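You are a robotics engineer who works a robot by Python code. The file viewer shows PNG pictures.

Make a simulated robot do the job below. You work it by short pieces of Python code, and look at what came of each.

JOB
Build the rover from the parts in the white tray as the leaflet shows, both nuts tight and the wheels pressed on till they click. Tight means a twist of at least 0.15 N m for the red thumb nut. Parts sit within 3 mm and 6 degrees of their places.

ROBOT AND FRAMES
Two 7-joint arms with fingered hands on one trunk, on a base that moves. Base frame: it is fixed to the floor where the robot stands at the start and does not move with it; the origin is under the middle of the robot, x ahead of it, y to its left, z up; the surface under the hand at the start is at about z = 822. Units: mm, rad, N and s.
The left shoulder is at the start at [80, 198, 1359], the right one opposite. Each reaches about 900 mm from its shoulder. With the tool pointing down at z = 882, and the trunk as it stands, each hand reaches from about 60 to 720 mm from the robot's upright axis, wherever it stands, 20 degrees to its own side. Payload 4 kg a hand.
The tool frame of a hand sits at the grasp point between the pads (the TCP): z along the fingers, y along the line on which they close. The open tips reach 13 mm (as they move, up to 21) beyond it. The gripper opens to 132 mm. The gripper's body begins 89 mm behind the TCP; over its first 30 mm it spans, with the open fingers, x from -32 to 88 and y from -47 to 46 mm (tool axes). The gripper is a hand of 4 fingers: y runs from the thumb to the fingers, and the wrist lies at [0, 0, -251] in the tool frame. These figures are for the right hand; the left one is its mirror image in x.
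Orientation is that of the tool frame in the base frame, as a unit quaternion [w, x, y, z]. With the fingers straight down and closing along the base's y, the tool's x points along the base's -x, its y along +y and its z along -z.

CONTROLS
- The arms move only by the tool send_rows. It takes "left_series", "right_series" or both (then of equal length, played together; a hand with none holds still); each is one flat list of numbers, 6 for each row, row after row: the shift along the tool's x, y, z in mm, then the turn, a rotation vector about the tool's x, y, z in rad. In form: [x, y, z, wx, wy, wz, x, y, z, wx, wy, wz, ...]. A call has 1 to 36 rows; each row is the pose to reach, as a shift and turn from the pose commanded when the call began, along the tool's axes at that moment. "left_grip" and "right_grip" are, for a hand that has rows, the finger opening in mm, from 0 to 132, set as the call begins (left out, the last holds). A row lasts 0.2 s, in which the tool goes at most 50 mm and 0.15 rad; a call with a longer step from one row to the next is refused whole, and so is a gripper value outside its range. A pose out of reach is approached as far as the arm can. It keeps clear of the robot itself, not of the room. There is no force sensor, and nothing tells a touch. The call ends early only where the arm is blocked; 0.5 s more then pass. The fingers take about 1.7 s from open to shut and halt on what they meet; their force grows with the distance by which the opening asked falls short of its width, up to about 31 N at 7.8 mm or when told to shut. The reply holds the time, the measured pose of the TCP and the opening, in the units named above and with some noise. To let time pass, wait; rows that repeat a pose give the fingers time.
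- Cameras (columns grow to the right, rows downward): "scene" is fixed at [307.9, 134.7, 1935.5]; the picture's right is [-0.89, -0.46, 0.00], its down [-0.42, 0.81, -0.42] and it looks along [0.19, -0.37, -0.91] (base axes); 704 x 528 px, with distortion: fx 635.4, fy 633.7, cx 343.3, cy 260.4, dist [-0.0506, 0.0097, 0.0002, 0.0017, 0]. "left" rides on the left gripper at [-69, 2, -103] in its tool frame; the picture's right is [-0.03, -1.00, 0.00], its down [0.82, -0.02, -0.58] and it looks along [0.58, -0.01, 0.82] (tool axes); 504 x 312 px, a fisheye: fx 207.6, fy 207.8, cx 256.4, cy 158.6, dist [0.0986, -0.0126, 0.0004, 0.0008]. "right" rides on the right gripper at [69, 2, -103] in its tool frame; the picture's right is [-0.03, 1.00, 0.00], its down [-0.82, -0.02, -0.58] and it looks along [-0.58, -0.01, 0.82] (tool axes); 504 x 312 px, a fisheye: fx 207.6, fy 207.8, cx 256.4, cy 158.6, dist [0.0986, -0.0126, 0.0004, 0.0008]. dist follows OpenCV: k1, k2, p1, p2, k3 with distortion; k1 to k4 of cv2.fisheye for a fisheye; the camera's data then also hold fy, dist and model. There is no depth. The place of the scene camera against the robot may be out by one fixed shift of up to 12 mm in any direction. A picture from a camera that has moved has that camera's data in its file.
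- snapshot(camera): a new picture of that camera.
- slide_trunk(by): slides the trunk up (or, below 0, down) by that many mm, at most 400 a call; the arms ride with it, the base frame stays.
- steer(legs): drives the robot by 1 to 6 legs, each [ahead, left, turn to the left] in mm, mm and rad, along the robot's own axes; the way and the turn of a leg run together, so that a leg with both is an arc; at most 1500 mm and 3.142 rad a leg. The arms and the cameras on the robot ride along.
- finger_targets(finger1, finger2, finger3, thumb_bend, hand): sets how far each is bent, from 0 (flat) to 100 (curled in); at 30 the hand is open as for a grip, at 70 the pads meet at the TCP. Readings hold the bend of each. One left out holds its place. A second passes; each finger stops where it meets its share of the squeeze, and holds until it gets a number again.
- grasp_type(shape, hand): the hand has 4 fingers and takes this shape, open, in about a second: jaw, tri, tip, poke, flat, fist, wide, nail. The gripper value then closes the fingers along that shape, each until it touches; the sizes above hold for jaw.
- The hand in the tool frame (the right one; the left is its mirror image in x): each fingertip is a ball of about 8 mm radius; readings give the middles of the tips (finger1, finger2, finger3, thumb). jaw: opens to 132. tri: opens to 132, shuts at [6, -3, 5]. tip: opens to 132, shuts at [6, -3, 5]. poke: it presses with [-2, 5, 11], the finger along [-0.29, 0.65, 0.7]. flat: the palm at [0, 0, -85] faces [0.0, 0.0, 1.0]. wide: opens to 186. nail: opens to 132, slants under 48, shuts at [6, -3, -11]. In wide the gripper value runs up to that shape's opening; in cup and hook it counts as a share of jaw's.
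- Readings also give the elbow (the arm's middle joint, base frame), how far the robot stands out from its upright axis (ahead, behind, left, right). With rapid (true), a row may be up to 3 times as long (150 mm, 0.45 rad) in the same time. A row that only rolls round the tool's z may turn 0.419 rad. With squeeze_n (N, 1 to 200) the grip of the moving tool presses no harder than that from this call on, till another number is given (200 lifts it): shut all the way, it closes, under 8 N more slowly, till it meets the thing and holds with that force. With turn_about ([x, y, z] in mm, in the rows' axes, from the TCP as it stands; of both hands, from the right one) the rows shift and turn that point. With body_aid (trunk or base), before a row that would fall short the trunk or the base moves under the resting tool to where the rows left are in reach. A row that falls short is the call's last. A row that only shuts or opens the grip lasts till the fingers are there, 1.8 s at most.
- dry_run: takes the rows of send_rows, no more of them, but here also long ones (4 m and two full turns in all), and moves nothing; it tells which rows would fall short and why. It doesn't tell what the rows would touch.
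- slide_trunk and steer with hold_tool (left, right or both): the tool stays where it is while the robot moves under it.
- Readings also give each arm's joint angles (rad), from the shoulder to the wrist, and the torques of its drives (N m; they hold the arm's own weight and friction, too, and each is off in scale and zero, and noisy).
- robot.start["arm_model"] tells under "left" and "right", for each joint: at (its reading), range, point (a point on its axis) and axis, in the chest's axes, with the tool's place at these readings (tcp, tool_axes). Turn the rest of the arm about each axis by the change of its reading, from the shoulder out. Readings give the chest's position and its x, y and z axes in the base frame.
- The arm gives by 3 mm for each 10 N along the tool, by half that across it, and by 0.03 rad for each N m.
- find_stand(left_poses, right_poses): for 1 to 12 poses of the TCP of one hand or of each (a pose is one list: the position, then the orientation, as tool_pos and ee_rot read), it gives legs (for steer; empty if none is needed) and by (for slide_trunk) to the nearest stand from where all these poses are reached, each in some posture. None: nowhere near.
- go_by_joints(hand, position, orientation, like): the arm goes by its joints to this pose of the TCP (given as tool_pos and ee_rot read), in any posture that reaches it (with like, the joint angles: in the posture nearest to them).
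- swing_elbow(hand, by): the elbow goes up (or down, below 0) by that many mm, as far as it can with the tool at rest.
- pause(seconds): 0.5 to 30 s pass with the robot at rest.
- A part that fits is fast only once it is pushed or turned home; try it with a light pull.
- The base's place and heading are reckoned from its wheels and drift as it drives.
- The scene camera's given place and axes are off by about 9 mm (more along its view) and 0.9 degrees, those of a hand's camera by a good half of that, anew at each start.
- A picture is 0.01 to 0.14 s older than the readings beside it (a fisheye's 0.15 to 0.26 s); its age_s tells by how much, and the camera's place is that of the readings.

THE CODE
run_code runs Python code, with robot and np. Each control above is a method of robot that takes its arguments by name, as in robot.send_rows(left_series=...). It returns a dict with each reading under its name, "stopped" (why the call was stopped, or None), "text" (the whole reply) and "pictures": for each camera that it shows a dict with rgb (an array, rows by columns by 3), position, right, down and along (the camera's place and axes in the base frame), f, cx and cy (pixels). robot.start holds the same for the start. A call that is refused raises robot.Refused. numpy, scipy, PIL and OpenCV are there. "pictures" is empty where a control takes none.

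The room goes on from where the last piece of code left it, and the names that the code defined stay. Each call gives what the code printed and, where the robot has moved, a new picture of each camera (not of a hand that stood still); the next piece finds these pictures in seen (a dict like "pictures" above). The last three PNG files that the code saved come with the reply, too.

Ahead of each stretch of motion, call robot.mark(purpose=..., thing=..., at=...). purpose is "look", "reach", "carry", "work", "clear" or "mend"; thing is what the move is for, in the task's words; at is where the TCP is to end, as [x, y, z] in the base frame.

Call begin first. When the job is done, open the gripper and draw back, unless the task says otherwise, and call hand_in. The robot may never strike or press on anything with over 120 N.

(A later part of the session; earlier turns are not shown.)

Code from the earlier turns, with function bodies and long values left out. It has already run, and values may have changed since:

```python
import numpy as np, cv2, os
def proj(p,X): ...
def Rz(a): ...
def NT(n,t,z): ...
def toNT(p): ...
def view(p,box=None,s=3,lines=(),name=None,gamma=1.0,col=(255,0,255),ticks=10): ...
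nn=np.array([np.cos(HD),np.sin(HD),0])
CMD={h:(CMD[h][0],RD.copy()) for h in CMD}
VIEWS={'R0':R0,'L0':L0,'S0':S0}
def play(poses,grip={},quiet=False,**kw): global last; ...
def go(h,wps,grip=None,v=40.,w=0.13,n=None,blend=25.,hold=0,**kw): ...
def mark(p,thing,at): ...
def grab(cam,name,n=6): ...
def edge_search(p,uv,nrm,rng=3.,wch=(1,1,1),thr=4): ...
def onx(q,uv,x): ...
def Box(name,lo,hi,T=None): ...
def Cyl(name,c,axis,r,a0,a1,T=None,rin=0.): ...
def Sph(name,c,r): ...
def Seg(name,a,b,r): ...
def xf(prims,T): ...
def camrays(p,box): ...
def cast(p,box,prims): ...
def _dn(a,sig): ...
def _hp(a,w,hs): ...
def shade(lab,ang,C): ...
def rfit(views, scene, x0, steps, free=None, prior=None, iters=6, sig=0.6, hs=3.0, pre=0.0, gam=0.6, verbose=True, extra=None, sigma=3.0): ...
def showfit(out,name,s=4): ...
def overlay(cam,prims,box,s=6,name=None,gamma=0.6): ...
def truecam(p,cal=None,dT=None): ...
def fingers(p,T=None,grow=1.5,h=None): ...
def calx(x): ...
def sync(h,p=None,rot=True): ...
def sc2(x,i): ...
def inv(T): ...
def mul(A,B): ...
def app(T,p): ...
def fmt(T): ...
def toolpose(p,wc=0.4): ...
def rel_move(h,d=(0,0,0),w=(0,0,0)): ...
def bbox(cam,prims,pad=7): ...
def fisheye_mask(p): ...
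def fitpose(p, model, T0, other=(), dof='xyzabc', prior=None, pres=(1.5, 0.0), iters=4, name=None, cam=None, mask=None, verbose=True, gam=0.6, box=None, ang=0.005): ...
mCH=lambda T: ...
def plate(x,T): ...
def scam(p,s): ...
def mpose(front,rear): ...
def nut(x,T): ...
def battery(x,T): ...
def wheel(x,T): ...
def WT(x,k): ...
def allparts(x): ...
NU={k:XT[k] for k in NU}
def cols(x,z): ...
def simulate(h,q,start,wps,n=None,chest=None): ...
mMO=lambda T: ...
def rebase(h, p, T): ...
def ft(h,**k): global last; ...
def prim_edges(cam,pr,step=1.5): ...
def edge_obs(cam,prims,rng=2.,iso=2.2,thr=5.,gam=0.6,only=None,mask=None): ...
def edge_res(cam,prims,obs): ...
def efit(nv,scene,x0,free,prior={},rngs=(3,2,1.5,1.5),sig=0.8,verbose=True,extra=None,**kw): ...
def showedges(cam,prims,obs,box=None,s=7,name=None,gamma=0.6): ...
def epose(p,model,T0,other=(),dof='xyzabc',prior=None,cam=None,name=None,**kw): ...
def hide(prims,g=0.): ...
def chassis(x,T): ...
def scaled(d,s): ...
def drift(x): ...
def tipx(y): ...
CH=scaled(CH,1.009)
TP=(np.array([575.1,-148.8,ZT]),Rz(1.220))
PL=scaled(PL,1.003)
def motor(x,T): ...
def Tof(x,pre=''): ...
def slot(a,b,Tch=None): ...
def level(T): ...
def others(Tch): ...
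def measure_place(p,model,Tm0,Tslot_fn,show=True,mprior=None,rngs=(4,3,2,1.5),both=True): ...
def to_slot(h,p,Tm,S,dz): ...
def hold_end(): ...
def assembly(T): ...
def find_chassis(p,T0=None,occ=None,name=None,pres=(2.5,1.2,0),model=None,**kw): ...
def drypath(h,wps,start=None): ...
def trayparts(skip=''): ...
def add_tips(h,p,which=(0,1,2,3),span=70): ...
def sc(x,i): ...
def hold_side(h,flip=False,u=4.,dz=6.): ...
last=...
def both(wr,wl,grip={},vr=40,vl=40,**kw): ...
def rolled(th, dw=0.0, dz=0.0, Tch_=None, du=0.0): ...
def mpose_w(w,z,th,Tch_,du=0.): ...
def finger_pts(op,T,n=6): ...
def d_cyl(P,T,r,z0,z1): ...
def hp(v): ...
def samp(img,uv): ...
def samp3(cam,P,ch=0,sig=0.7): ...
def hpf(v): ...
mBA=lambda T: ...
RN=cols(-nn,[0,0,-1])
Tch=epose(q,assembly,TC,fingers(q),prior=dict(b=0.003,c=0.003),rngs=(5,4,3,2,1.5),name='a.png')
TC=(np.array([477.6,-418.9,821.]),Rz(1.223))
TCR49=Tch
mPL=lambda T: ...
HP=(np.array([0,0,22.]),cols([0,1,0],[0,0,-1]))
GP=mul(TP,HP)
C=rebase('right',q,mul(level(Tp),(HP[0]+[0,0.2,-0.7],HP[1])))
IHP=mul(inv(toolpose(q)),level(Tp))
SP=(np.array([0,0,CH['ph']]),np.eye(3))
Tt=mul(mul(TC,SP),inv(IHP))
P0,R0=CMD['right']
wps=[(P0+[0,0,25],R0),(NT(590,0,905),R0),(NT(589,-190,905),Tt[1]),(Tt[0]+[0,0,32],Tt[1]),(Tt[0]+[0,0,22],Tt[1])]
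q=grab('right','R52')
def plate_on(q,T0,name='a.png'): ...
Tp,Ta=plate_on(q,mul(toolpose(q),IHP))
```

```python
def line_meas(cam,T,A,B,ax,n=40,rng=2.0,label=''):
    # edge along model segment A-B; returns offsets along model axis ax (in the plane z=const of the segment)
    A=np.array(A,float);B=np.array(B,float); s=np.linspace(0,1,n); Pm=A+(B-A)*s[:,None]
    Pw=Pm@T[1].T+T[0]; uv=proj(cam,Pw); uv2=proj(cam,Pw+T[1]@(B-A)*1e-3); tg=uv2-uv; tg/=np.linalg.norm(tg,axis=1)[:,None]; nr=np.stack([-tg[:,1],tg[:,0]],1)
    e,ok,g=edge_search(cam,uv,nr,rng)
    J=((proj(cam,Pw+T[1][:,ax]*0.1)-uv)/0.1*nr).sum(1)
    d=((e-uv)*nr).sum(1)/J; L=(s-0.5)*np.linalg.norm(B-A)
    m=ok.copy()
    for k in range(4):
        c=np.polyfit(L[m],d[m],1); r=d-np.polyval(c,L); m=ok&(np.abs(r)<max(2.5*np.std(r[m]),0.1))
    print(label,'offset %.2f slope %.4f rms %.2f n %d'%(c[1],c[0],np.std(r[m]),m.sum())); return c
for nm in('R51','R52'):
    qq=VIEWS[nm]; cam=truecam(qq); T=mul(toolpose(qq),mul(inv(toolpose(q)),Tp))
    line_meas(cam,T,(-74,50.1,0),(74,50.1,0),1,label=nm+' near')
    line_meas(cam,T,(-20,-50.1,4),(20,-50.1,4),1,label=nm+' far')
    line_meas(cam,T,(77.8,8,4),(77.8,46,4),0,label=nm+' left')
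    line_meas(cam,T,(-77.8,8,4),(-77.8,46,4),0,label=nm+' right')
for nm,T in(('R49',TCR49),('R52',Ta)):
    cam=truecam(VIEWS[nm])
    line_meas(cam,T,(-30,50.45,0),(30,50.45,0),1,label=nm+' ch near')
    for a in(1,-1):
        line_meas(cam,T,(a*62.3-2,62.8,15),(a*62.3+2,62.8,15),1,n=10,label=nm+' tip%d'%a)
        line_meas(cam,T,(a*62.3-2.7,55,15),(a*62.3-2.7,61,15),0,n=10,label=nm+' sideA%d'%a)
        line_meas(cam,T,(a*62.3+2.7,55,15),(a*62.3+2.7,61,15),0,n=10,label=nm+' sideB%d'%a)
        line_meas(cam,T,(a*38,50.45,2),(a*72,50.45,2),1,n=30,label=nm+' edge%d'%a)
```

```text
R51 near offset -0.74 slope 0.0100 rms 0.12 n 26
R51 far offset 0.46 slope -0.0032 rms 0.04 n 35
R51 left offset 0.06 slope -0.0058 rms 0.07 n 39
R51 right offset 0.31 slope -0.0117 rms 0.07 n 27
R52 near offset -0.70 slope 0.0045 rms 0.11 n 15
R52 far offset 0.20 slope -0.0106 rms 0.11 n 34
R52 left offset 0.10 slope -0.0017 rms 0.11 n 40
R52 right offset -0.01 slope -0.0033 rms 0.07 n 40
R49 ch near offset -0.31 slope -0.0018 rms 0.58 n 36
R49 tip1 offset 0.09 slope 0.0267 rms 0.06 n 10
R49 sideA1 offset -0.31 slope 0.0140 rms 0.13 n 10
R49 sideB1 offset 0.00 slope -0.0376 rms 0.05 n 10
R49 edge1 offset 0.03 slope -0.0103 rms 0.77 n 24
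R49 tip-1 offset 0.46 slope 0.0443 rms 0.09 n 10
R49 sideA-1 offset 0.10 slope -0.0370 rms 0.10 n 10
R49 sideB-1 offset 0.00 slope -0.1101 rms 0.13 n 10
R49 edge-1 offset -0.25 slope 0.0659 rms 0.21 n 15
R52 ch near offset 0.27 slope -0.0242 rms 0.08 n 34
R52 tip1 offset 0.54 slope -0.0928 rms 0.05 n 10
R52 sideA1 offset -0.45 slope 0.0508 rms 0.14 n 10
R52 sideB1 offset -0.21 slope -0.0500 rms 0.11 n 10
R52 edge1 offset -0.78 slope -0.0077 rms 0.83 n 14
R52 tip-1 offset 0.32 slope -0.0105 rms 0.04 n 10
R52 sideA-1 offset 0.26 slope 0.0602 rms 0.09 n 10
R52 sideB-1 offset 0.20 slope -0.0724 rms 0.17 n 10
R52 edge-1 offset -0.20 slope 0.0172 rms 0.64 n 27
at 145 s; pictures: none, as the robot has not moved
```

```python
P,R=CMD['right']; d=Ta[1]@[1.5,0.25,0]; R2=Rz(0.006)@R
go('right',[(P+d+[0,0,-5],R2),(P+d+[0,0,-14],R2)],v=3.5,blend=1)
q=grab('right','R53'); print(last['right_fingertips'],last['right_joint torques'])
Tp,Ta=plate_on(q,mul(toolpose(q),IHP))
view(q,(120,10,400,200),5,name='b.png',gamma=0.5)
s=grab('scene','S53'); view(s,(335,175,455,275),10,name='c.png',gamma=0.7)
```

```text
right NT [ 588.6 -237.6  877.2] err [-0.3 -0.8  0.9] rot [0.    0.002 0.001] open 18.3 q [ 0.01 -0.67  1.3   1.1   0.75 -2.15 -0.85]
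t 147.0 stopped None chest z 1363.2
[[17.9, 13.8, 3.9], [-18.3, 15.9, 3.9], [-18.6, -16.1, 4.1], [19.3, -12.9, 4.2]] [0.24, 5.25, 11.43, 6.04, 0.0, -0.08, 0.04]
edge rms [(200, 0.18)] x=-0.1516±0.094  y=0.1225±0.13  z=0.4958±0.14  a=-0.009325±0.007  b=0.003847±0.0027  c=0.005232±0.0032
edge rms [(38, 0.19)] x=0.5199±0.24  y=2.126±0.16  z=1.356±0.42  a=0.00202±0.0028  b=7.358e-05±0.002  c=-1.386e-05±0.002
chassis [ 475.78   -417.69    822.36      1.225    -0.        0.0001] plate in slot [ 0.27   -0.8     7.32   -0.0045  0.0051  0.0066] tool in plate [ 0.37   -0.37   19.98    1.594   0.0009  3.1307]
at 147 s; pictures: scene, right, a.png, b.png, c.png
```

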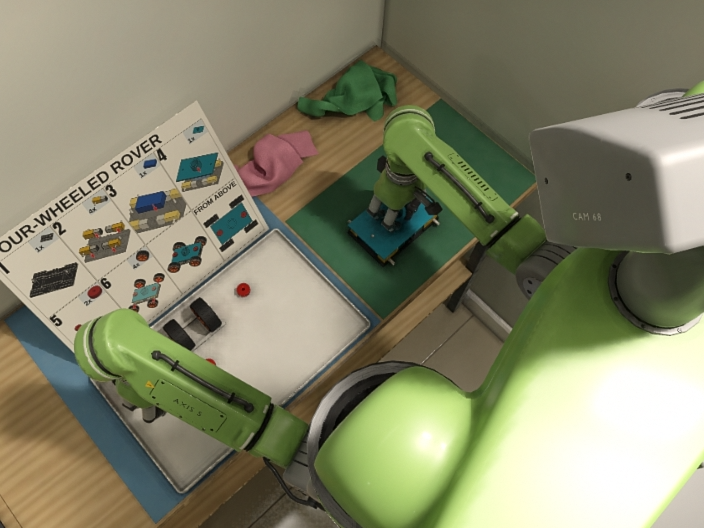

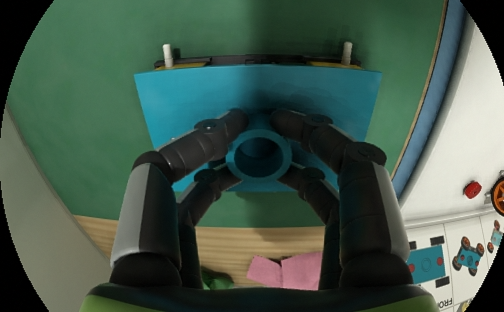

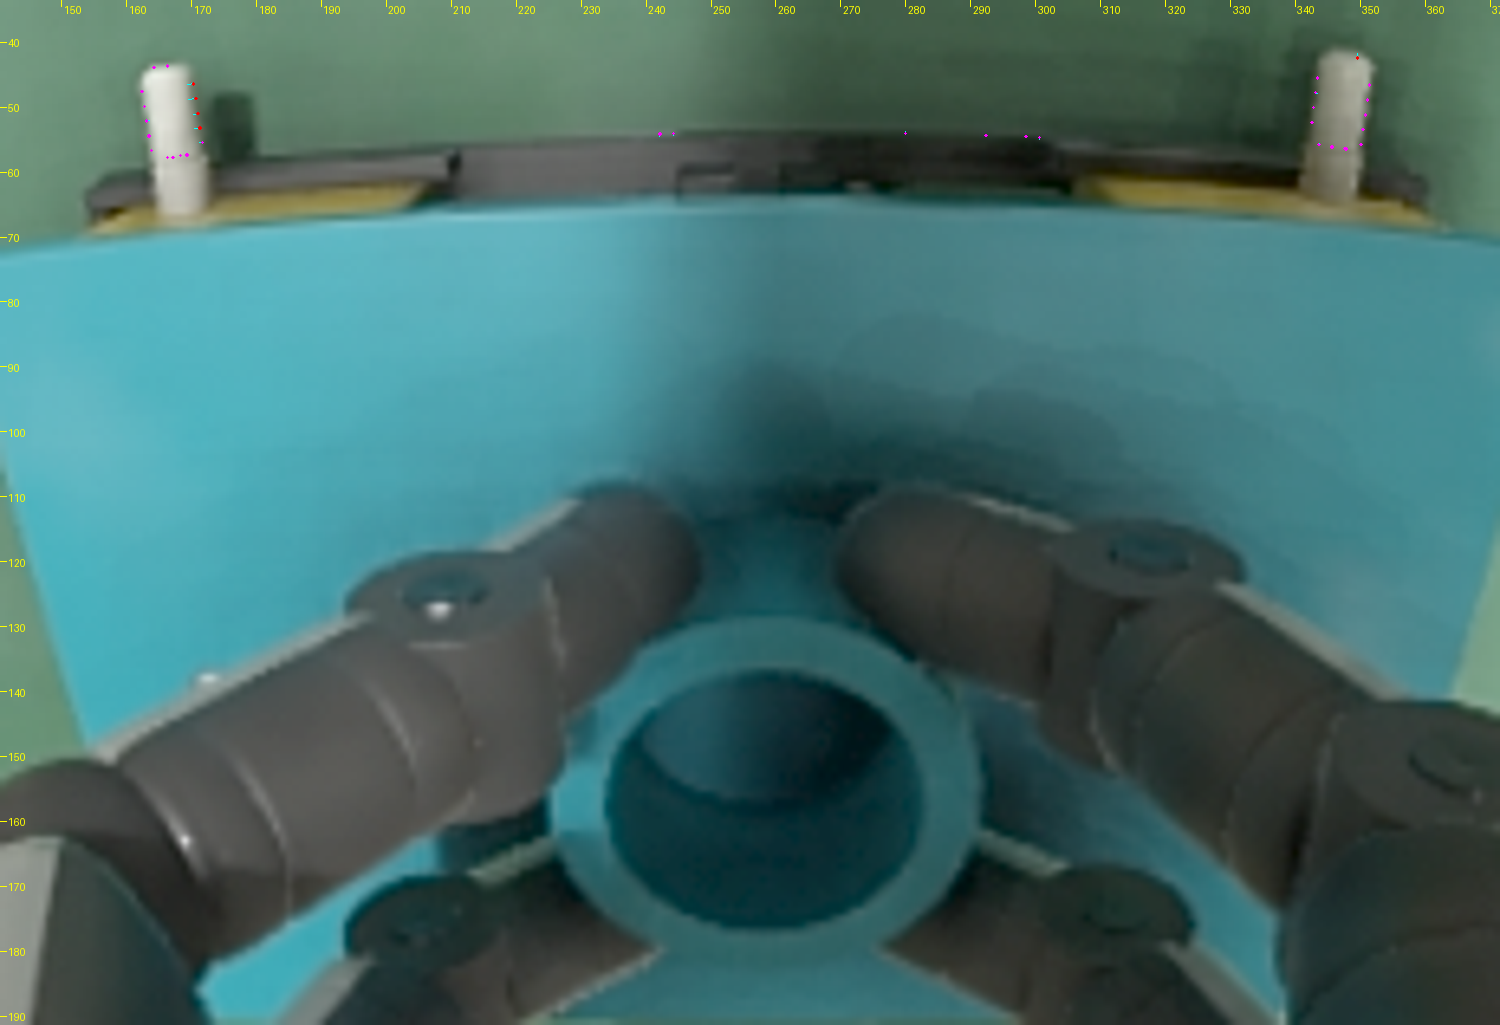

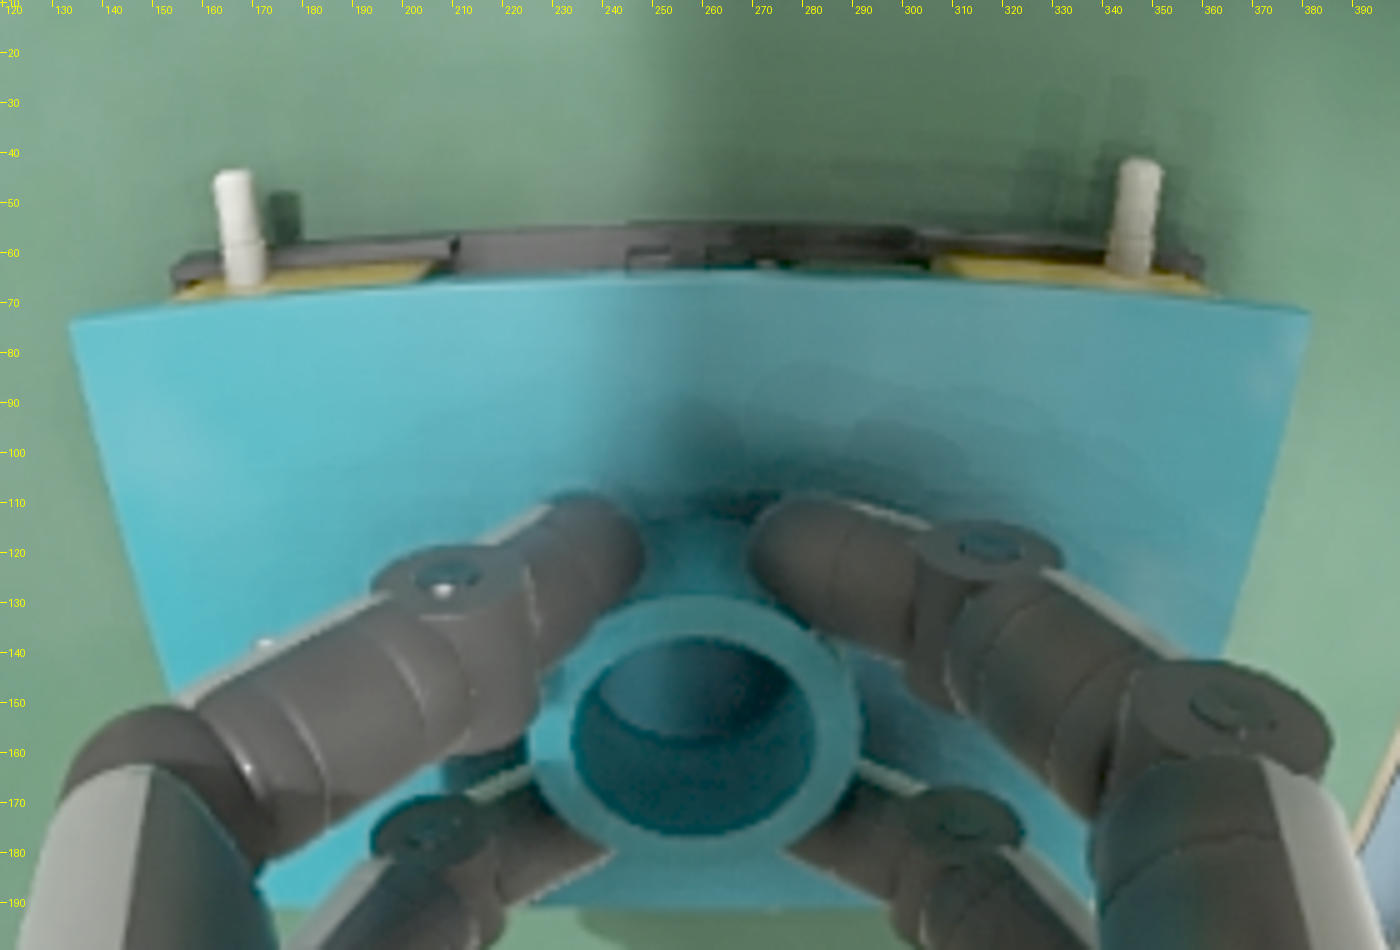

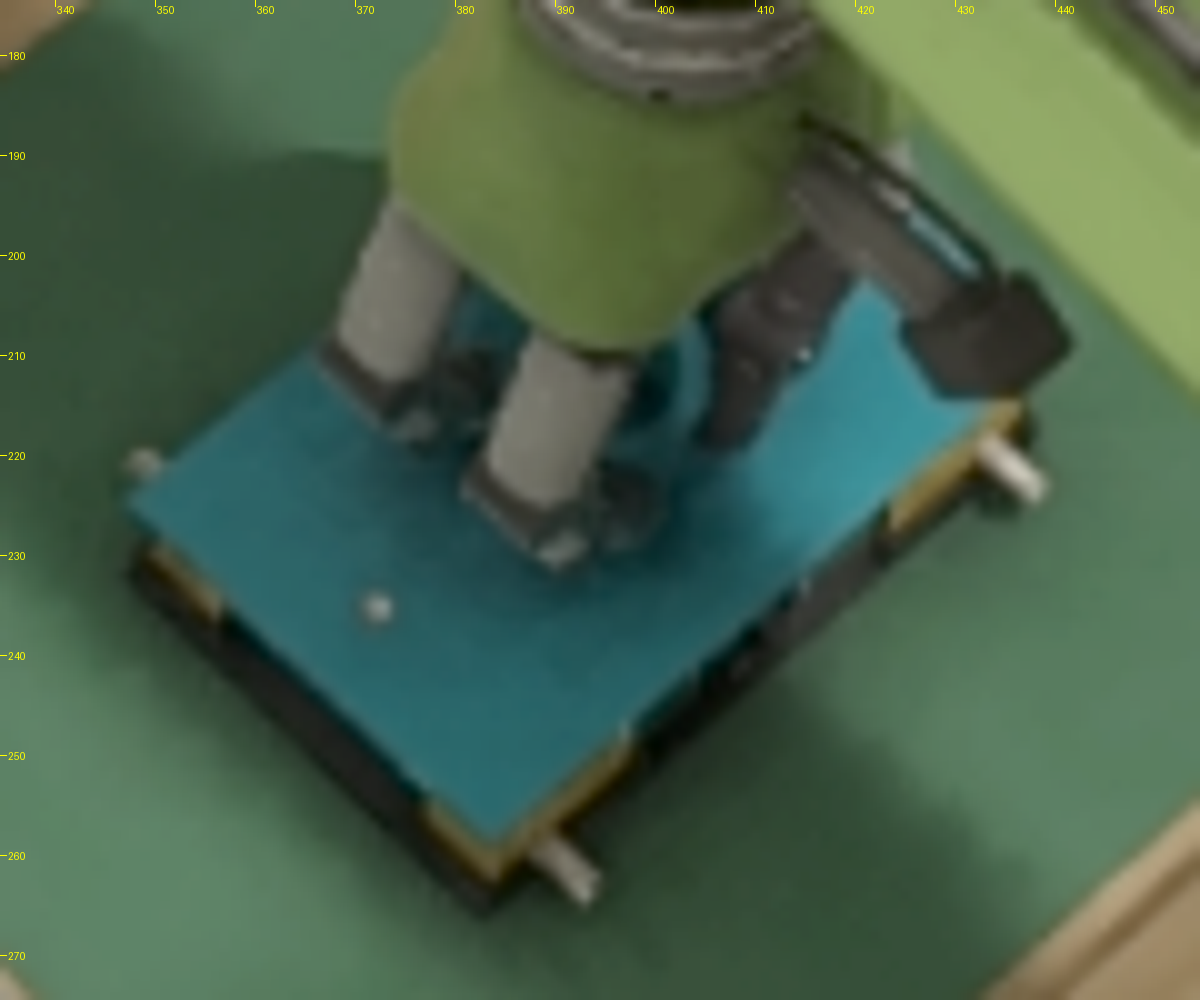

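```python
P,R=CMD['right']
go('right',(P+[0,0,-8.3]+Ta[1]@[0,0.3,0],R),v=4.)
q=grab('right','R54'); print(last['right_fingertips'],last['right_joint torques'])
Tp,Ta=plate_on(q,mul(toolpose(q),IHP),name=None)
for k,v in VIEWS.items():
    if v.get('cam') in('left','right') and 'r' in v:
        h=v['cam']; t=np.array(v['r'][h+'_fingertips'])
        if v['r'][h+'_opening']<25: print(k,v['r'][h+'_opening'],'pair1 %.1f pair2 %.1f'%(t[0,1]-t[3,1],t[1,1]-t[2,1]),v['r'][h+'_bend'],t[:,2])
N2=(NT(683.6,67.8,824.5),np.eye(3))
P,R=CMD['right']
wps=[(P+[0,0,45],R),(NT(660,20,900),RN),(N2[0]+[0,0,45],RN),(N2[0]+[0,0,14],RN)]
r=drypath('right',wps); print(r['text'][:600])
```

```text
right NT [ 588.2 -237.1  868.5] err [-0.4 -0.3  0.5] rot [-0.    -0.     0.001] open 18.3 q [ 0.01 -0.66  1.28  1.1   0.73 -2.12 -0.87]
t 149.3 stopped None chest z 1363.2
[[18.0, 13.0, 4.1], [-18.3, 15.9, 3.9], [-18.3, -16.8, 3.8], [19.3, -12.9, 4.2]] [-0.5, 5.13, 10.56, 5.12, 0.47, 0.08, 0.11]
edge rms [(195, 0.18)] x=-0.2159±0.098  y=0.09079±0.13  z=0.4992±0.14  a=-0.00393±0.0071  b=0.002076±0.0026  c=0.0007568±0.0033
edge rms [(25, 0.22)] x=-0.5029±0.28  y=0.1376±0.24  z=1.322±0.39  a=-0.01535±0.0039  b=0.0001316±0.002  c=-1.284e-05±0.002
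chassis [ 477.3    -419.33    822.32      1.2076   -0.        0.0001] plate in slot [ 1.46    1.1    -0.75    0.0174  0.0008  0.0025] tool in plate [ 0.52   -0.37   19.97    1.5886 -0.0009  3.1352]
R3 7.4 pair1 26.2 pair2 12.9 [67.0, 71.0, 71.0, 66.0] [4.9 4.8 5.1 4.6]
R4 5.9 pair1 22.5 pair2 9.8 [68.0, 71.0, 71.0, 67.0] [4.7 4.8 5.1 4.2]
R8 15.0 pair1 30.5 pair2 47.5 [59.0, 60.0, 60.0, 70.0] [8.8 4.7 4.8 5. ]
R9 15.1 pair1 30.4 pair2 47.5 [63.0, 60.0, 60.0, 69.0] [7.2 4.7 4.8 5.7]
R10 15.1 pair1 30.3 pair2 47.5 [63.0, 60.0, 60.0, 68.0] [7.2 4.7 4.8 5. ]
R11 15.1 pair1 30.3 pair2 47.5 [63.0, 60.0, 60.0, 68.0] [7.2 4.7 4.8 5. ]
R12 16.5 pair1 30.2 pair2 47.5 [65.0, 60.0, 60.0, 65.0] [6.  4.7 4.8 5. ]
R18 17.0 pair1 29.9 pair2 22.9 [66.0, 69.0, 69.0, 65.0] [4.3 3.1 3.  3.7]
R19 15.6 pair1 29.6 pair2 16.3 [66.0, 70.0, 71.0, 65.0] [4.3 3.  1.8 5.4]
R20 15.7 pair1 29.8 pair2 14.7 [67.0, 71.0, 71.0, 65.0] [4.3 2.6 3.4 4.3]
R21 16.4 pair1 29.7 pair2 14.7 [66.0, 71.0, 71.0, 65.0] [4.3 2.6 3.4 3.3]
R22 16.0 pair1 29.5 pair2 14.7 [67.0, 72.0, 71.0, 65.0] [2.7 2.6 3.4 3.9]
R24 23.4 pair1 39.9 pair2 40.9 [63.0, 63.0, 63.0, 63.0] [5.  5.2 4.9 5.2]
R25 1.4 pair1 14.0 pair2 9.7 [71.0, 72.0, 71.0, 69.0] [4.7 4.3 3.9 4.2]
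R26 0.0 pair1 5.7 pair2 9.7 [73.0, 72.0, 71.0, 72.0] [2.2 4.3 3.9 3.1]
R31 15.1 pair1 29.8 pair2 40.4 [66.0, 64.0, 64.0, 65.0] [5.4 1.  0.8 5.2]
R32 14.7 pair1 29.8 pair2 42.9 [66.0, 63.0, 63.0, 65.0] [5.4 2.1 2.3 5.2]
R33 14.7 pair1 29.8 pair2 42.9 [66.0, 63.0, 63.0, 65.0] [5.4 2.1 2.3 5.2]
R34 14.8 pair1 30.2 pair2 42.9 [65.0, 63.0, 63.0, 65.0] [5.5 2.1 2.3 5.1]
L37 15.7 pair1 29.8 pair2 44.2 [66.0, 62.0, 62.0, 65.0] [5.2 2.5 3.4 5.2]
L38 15.8 pair1 29.8 pair2 46.6 [66.0, 62.0, 61.0, 65.0] [5.2 2.5 3.5 5.2]
L39 15.8 pair1 29.8 pair2 46.6 [66.0, 62.0, 61.0, 65.0] [5.2 2.5 3.5 5.2]
L40 15.7 pair1 30.5 pair2 46.6 [65.0, 62.0, 61.0, 65.0] [5.3 2.5 3.5 4.6]
L49 23.3 pair1 40.4 pair2 39.9 [63.0, 63.0, 63.0, 63.0] [4.4 5.  4.5 5.9]
R51 18.2 pair1 27.7 pair2 33.5 [67.0, 66.0, 65.0, 65.0] [3.9 3.9 4.  3.4]
R52 18.3 pair1 26.7 pair2 33.5 [67.0, 66.0, 65.0, 65.0] [3.9 3.9 4.  4.2]
R53 18.3 pair1 26.7 pair2 32.0 [67.0, 66.0, 65.0, 65.0] [3.9 3.9 4.1 4.2]
R54 18.3 pair1 25.9 pair2 32.7 [67.0, 66.0, 65.0, 65.0] [4.1 3.9 3.8 4.2]
13 every row is in reach
every row is in reach
right fingertips at the last pose, as now bent (base frame): [[655.0, -143.0, 834.0], [690.0, -152.0, 834.0], [679.0, -183.0, 834.0], [646.0, -167.0, 834.0]]
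at 149 s; pictures: scene, right
```

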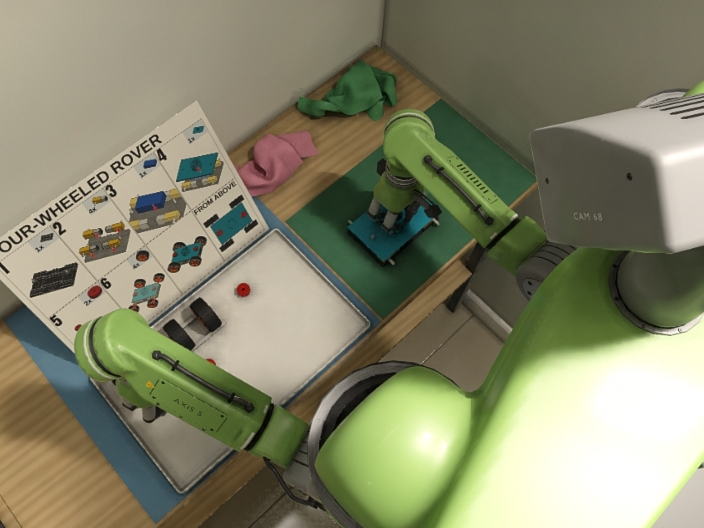

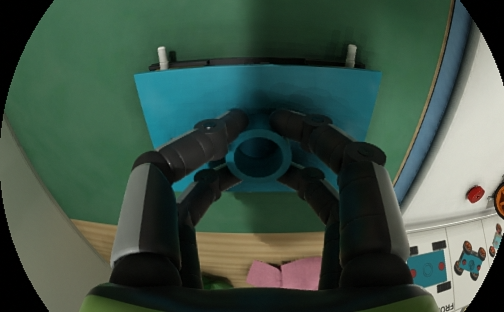

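```python
P,R=CMD['right']
mark('clear','top plate',P+[0,0,35])
play({'right':[(P,R),(P,R),(P+[0,0,1],R),(P+[0,0,6],R),(P+[0,0,18],R),(P+[0,0,32],R),(P+[0,0,40],R)]},{'right':38})
q=grab('right','R55')
Tp=epose(q,mPL,mul(TC,SP),fingers(q),prior=dict(b=0.02,c=0.02),rngs=(4,3,2,1.5))
occ=fingers(q)+hide(mPL(Tp),0.8)
Ta=epose(q,assembly,TC,occ,prior=dict(b=0.002,c=0.002,z=1.5),rngs=(4,3,2,1.5))
print('chassis',fmt(Ta),'plate',fmt(Tp),'plate in slot',fmt(mul(inv(mul(Ta,SP)),Tp)))
view(q,(130,20,390,190),6,name='b.png',gamma=0.5)
mark('reach','red thumb nut',N2[0]+[0,0,14])
wps=[(NT(600,-190,912),RN),(NT(672,35,900),RN),(N2[0]+[0,0,52],RN),(N2[0]+[0,0,36],RN)]
go('right',wps,v=38)
q=grab('right','R56')
mNU=lambda T:nut(NU,T)
Tn=epose(q,mNU,N2,fingers(q),dof='xy',rngs=(6,4,3,2,1.5),name='a.png')
print(toNT(Tn[0]),'in tool',mul(inv(toolpose(q)),Tn)[0])
```

```text
right NT [ 589.3 -236.8  908.6] err [ 0.7 -0.   0.6] rot [-0.    -0.     0.001] open 37.6 q [ 0.01 -0.72  1.4   1.1   0.81 -2.24 -0.78]
t 151.9 stopped None chest z 1363.2
edge rms [(282, 0.19)] x=0.8606±0.075  y=1.028±0.11  z=4.899±0.18  a=0.000489±0.003  b=-0.008162±0.0029  c=-0.0005235±0.0028
edge rms [(23, 0.43)] x=1.612±0.78  y=0.2222±0.52  z=0.5829±1.5  a=-0.009242±0.0085  b=7.998e-05±0.002  c=-2.008e-06±0.002
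chassis [ 477.94   -417.31    821.58      1.2138   -0.        0.0001] plate [ 476.93   -417.74    852.73      1.2235   -0.0005   -0.0082] plate in slot [-0.76    0.8     4.32    0.0097 -0.0005 -0.0082]
right NT [683.1  69.  861. ] err [-0.5  1.2  0.5] rot [-0.004  0.001 -0.002] open 37.6 q [-0.63  0.3   0.82  0.43  0.59 -1.86 -0.36]
t 155.2 stopped None chest z 1360.9
edge rms [(72, 0.46)] x=-0.4607±0.15  y=-1.094±0.16
[683.52481413  66.61512706 824.5       ] in tool [-0.06746206 -2.05300085 36.02340848]
at 155 s; pictures: scene, right, b.png, a.png
```

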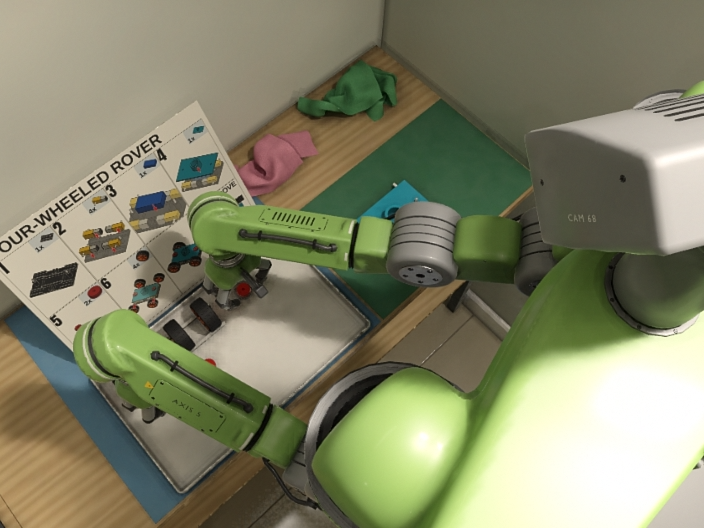

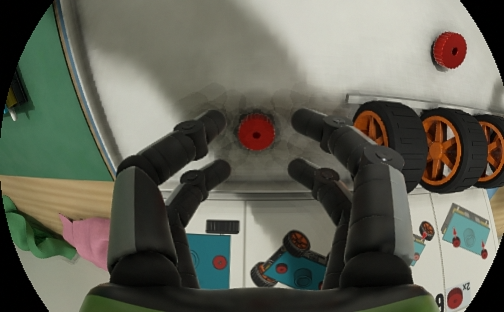

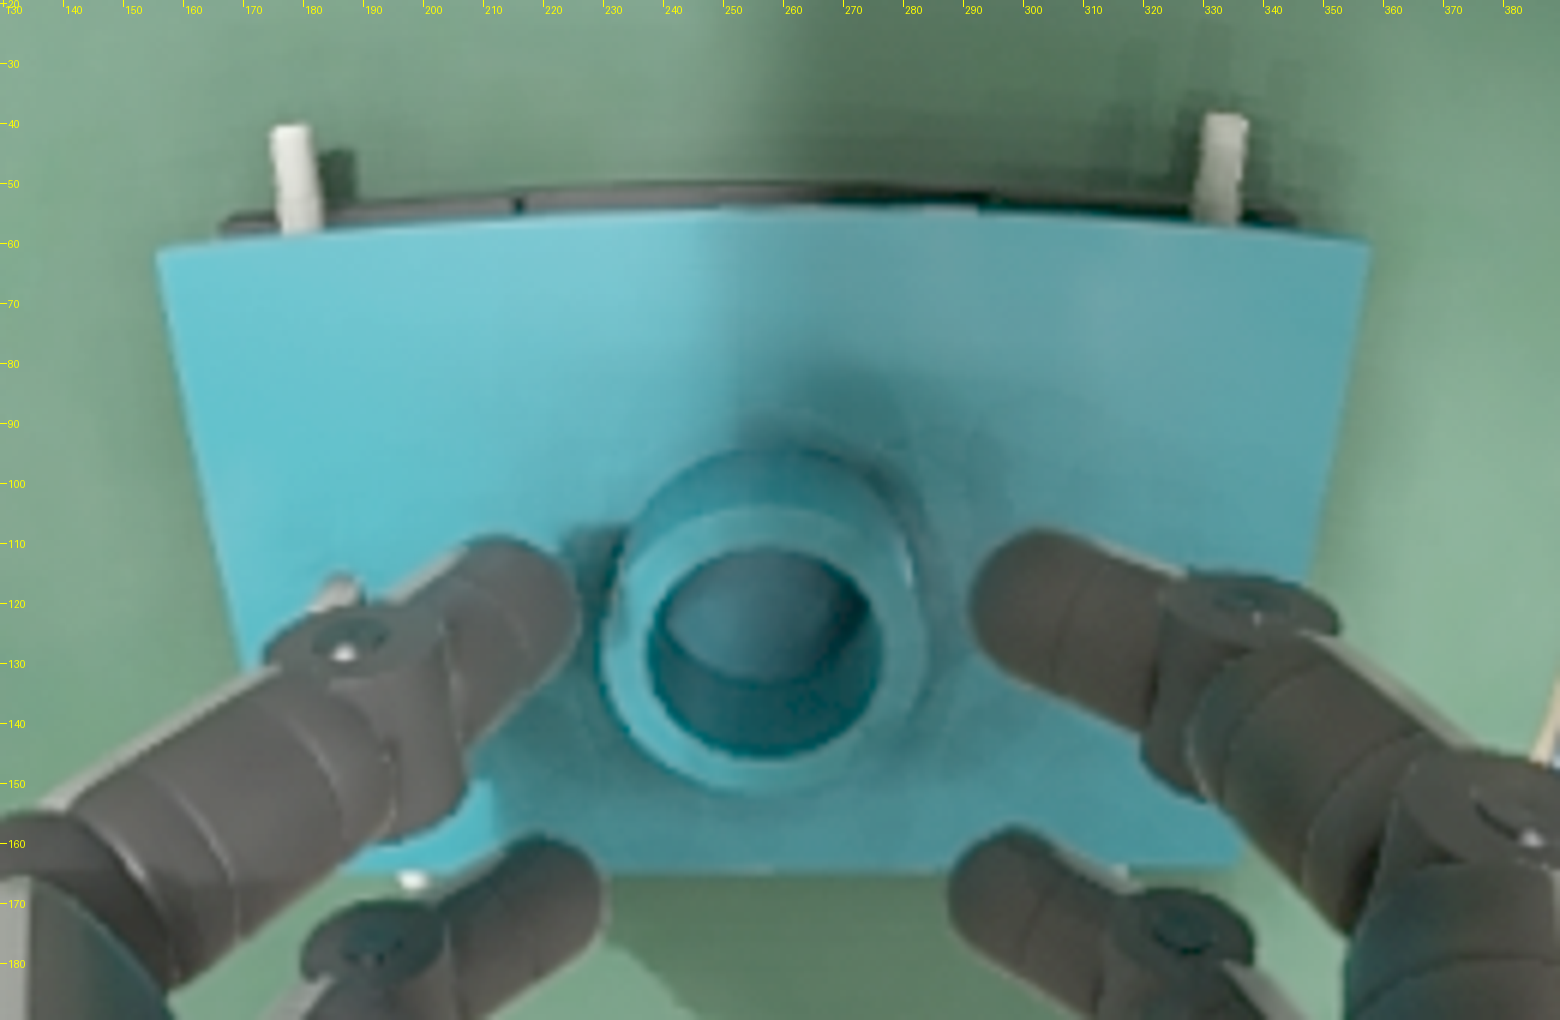

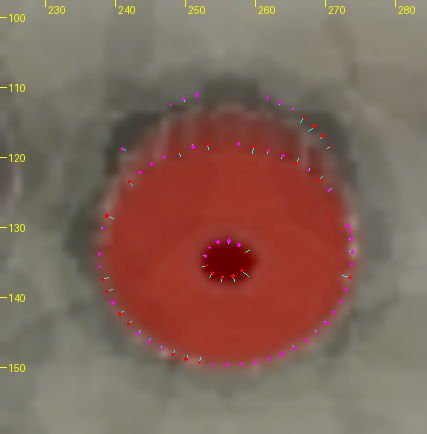

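```python
q5=VIEWS['R55']; cam=truecam(q5)
def shaft_meas(cam,T,side=1):
    out=[]
    for a in(1,-1):
        out.append([line_meas(cam,T,(a*62.3-1.5,side*62.8,15),(a*62.3+1.5,side*62.8,15),1,n=10,label='tip%d'%a)[1],
        line_meas(cam,T,(a*62.3-2.7,side*55,15),(a*62.3-2.7,side*61,15),0,n=10,label='A%d'%a)[1],
        line_meas(cam,T,(a*62.3+2.7,side*55,15),(a*62.3+2.7,side*61,15),0,n=10,label='B%d'%a)[1]])
    return out
for nm in('R54','R55'):
    qq=VIEWS[nm]; print(nm,toNT(toolpose(qq)[0]),qq['r']['right_tool_pos'],qq.get('age_s'))
    Tq=epose(qq,mPL,mul(TC,SP),fingers(qq),prior=dict(b=0.02,c=0.02),rngs=(6,4,3,2,1.5),verbose=False)
    Tc_=mul(level(Tq),inv(SP)); print(fmt(Tq))
    shaft_meas(truecam(qq),Tc_)
overlay(cam,assembly(Tc_)+mPL(Tq),(130,20,390,190),6,name='a.png',gamma=0.5)
view(VIEWS['R54'],(130,20,390,190),6,name='b.png',gamma=0.5)
```

```text
R54 [ 588.02512748 -237.01444964  868.36835369] [477.5, -417.3, 868.5] 0.206
[ 476.78   -417.57    848.41      1.2248    0.001     0.0026]
tip1 offset -0.08 slope -0.0505 rms 0.04 n 10
A1 offset -0.67 slope 0.0431 rms 0.12 n 10
B1 offset -0.14 slope 0.0243 rms 0.10 n 10
tip-1 offset -0.29 slope -0.0307 rms 0.05 n 10
A-1 offset -0.69 slope 0.0189 rms 0.10 n 10
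B-1 offset -0.86 slope -0.0094 rms 0.07 n 10
R55 [ 588.82003993 -236.52630586  908.15348707] [478.7, -417.4, 908.6] 0.23
[ 476.9    -417.72    852.76      1.2235   -0.0003   -0.0082]
tip1 offset 0.31 slope -0.0524 rms 0.11 n 10
A1 offset -0.57 slope 0.0032 rms 0.13 n 10
B1 offset -0.32 slope -0.0464 rms 0.10 n 10
tip-1 offset -0.25 slope -0.0452 rms 0.02 n 10
A-1 offset -0.66 slope -0.0194 rms 0.09 n 10
B-1 offset -0.87 slope -0.1473 rms 0.16 n 10
at 155 s; pictures: a.png, b.png
```

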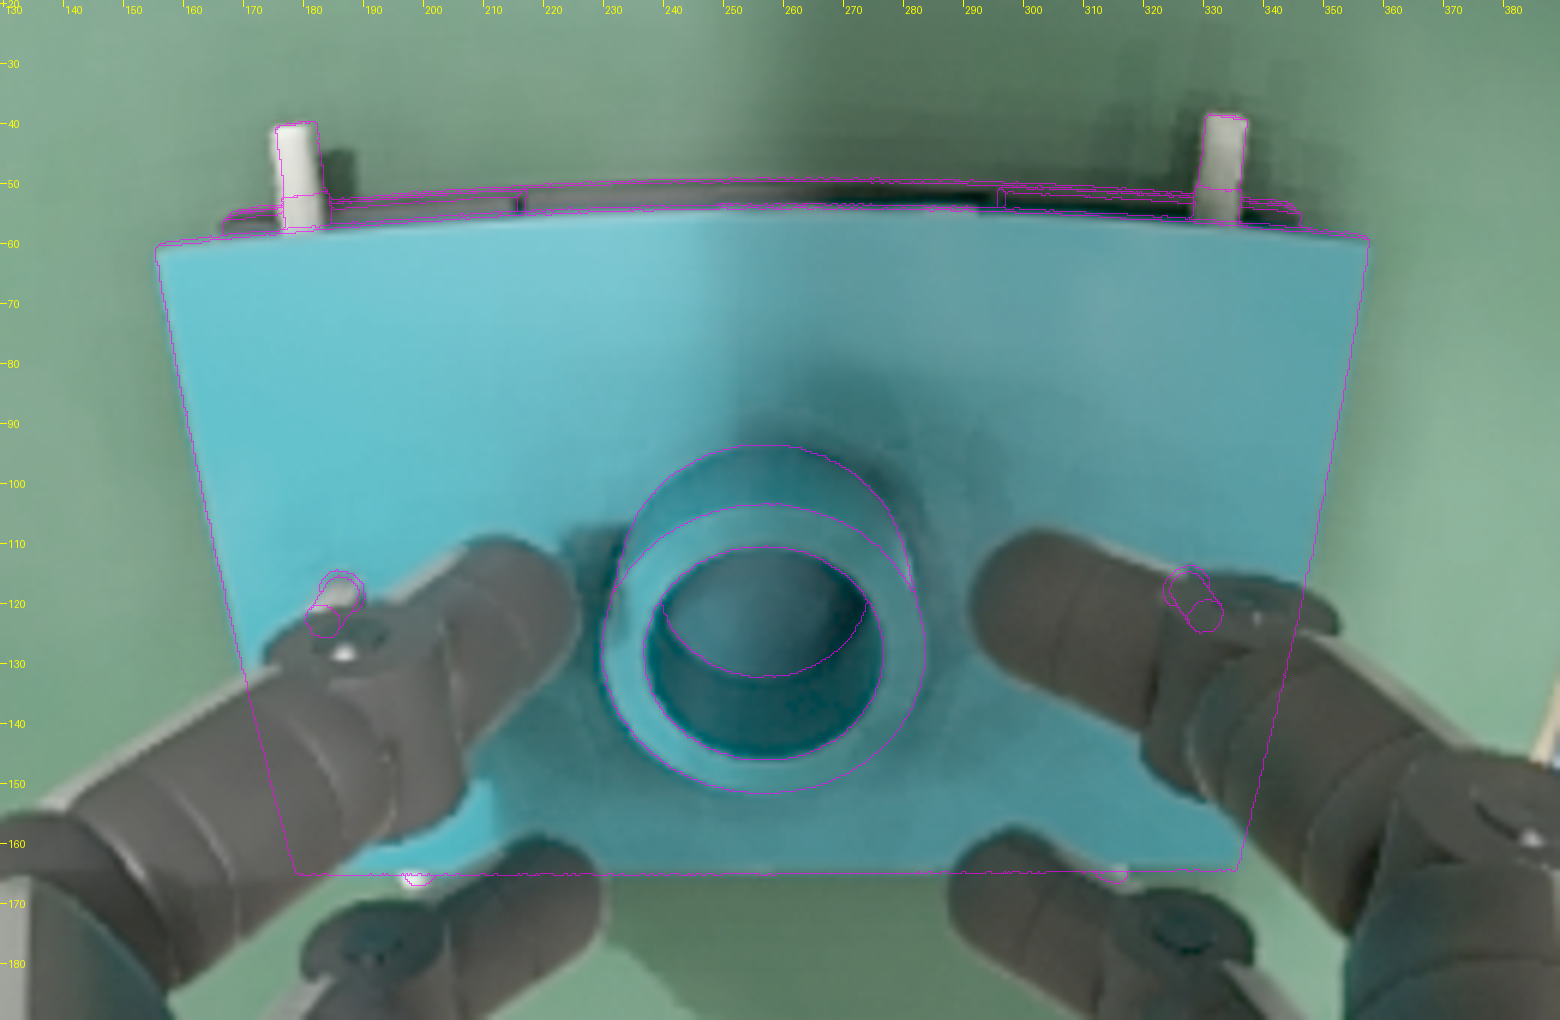

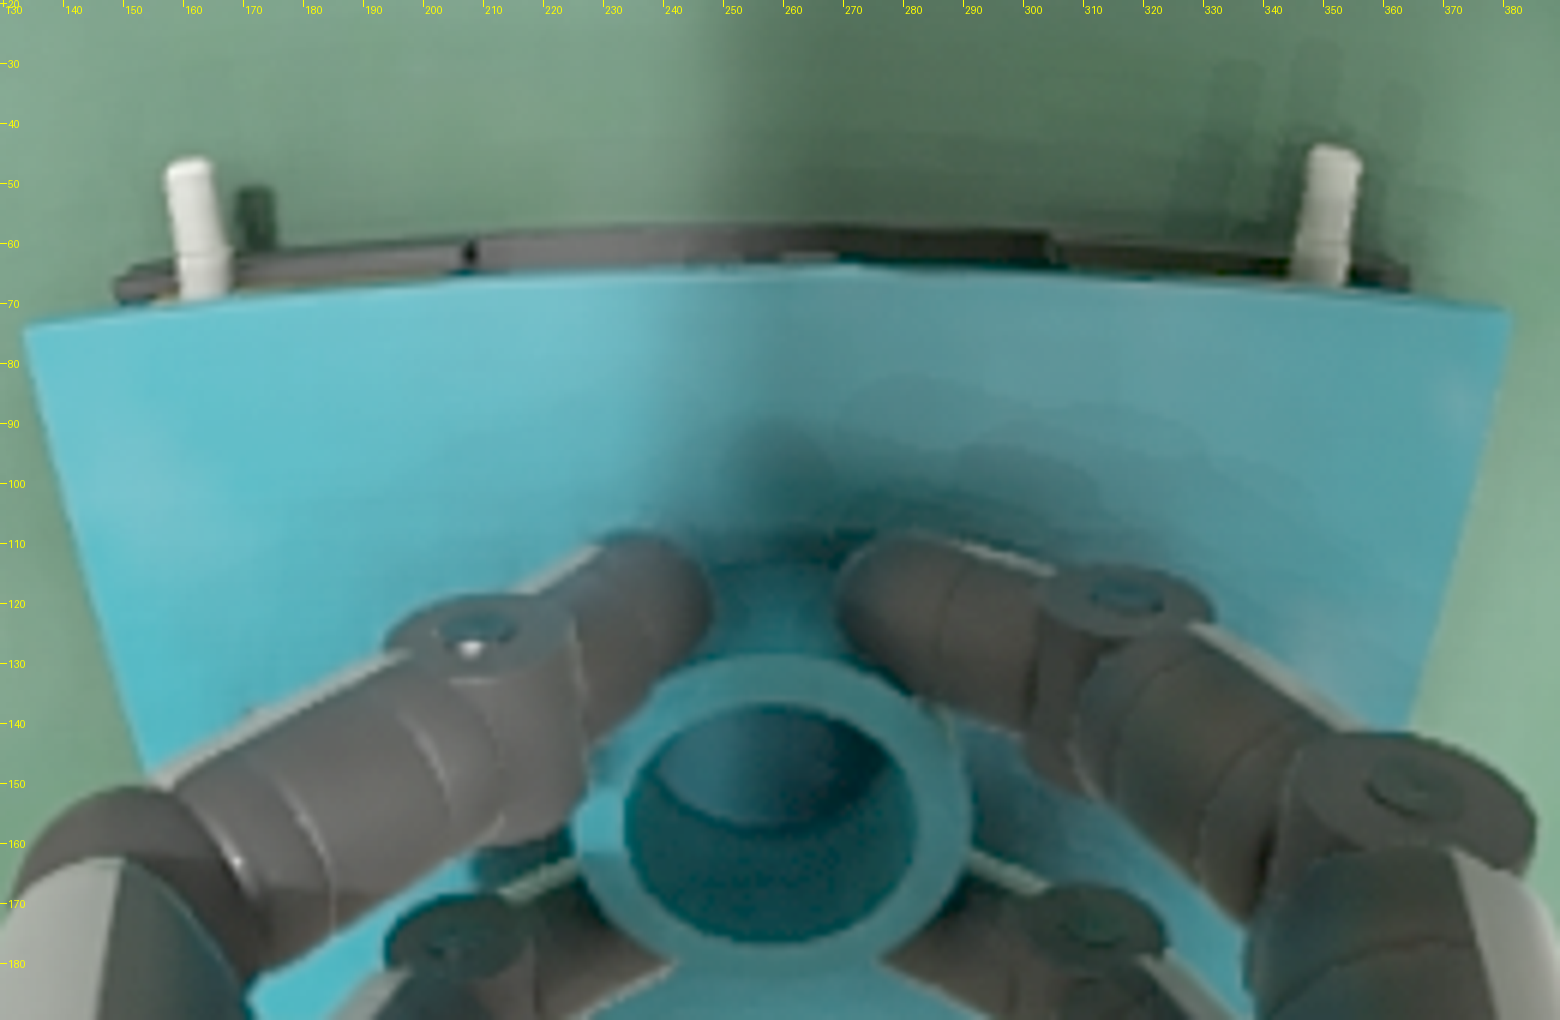

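```python
q=VIEWS['R56']
for i in range(3):
    r=robot.snapshot(camera='right'); print(r['time'],r['pictures']['right']['age_s'],r['right_tool_pos'],r['pictures']['right']['position'].round(1) if hasattr(r['pictures']['right']['position'],'round') else r['pictures']['right']['position'])
last=robot.pause(seconds=0.5)
q2=grab('right','R57'); print(last['time'],last['right_tool_pos'])
for qq in(q,q2):
    Tn=epose(qq,mNU,N2,fingers(qq),dof='xy',rngs=(6,4,3,2,1.5),verbose=False)
    print(toNT(Tn[0]),'in tool',mul(inv(toolpose(qq)),Tn)[0],toNT(toolpose(qq)[0]))
print(np.abs(q['rgb'].astype(int)-q2['rgb']).mean())
view(q2,(215,95,300,175),12,name='a.png',gamma=0.7)
view(q2,(415,20,485,85),12,name='b.png',gamma=0.7)
```

```text
Traceback (most recent call last):
  File "code104", line 3, in <module>
    r=robot.snapshot(camera='right'); print(r['time'],r['pictures']['right']['age_s'],r['right_tool_pos'],r['pictures']['right']['position'].round(1) if hasattr(r['pictures']['right']['position'],'round') else r['pictures']['right']['position'])
                                            ~^^^^^^^^
KeyError: 'time'
at 155 s; pictures: none, as the robot has not moved
```

```python
q=VIEWS['R56']
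print(r.keys(), r['text'])
last=robot.pause(seconds=0.5)
q2=grab('right','R57'); print(last['time'],last['right_tool_pos'])
for qq in(q,q2):
    Tn=epose(qq,mNU,N2,fingers(qq),dof='xy',rngs=(6,4,3,2,1.5),verbose=False)
    print(toNT(Tn[0]),'in tool',mul(inv(toolpose(qq)),Tn)[0],toNT(toolpose(qq)[0]))
print(np.abs(q['rgb'].astype(int)-q2['rgb']).mean())
view(q2,(215,95,300,175),12,name='a.png',gamma=0.7)
view(q2,(415,20,485,85),12,name='b.png',gamma=0.7)
```

```text
dict_keys(['stopped', 'text', 'taken', 'pictures']) taken
155.7 [667.9, -159.5, 861.0]
[683.52481413  66.61512706 824.5       ] in tool [-0.06746206 -2.05300085 36.02340848] [683.45214146  68.81762524 860.51456709]
[683.62479258  67.30550913 824.5       ] in tool [-0.09641224 -1.42273108 36.01543789] [683.52494528  68.88024275 860.5091026 ]
5.078095322886989
at 156 s; pictures: scene, a.png, b.png
```

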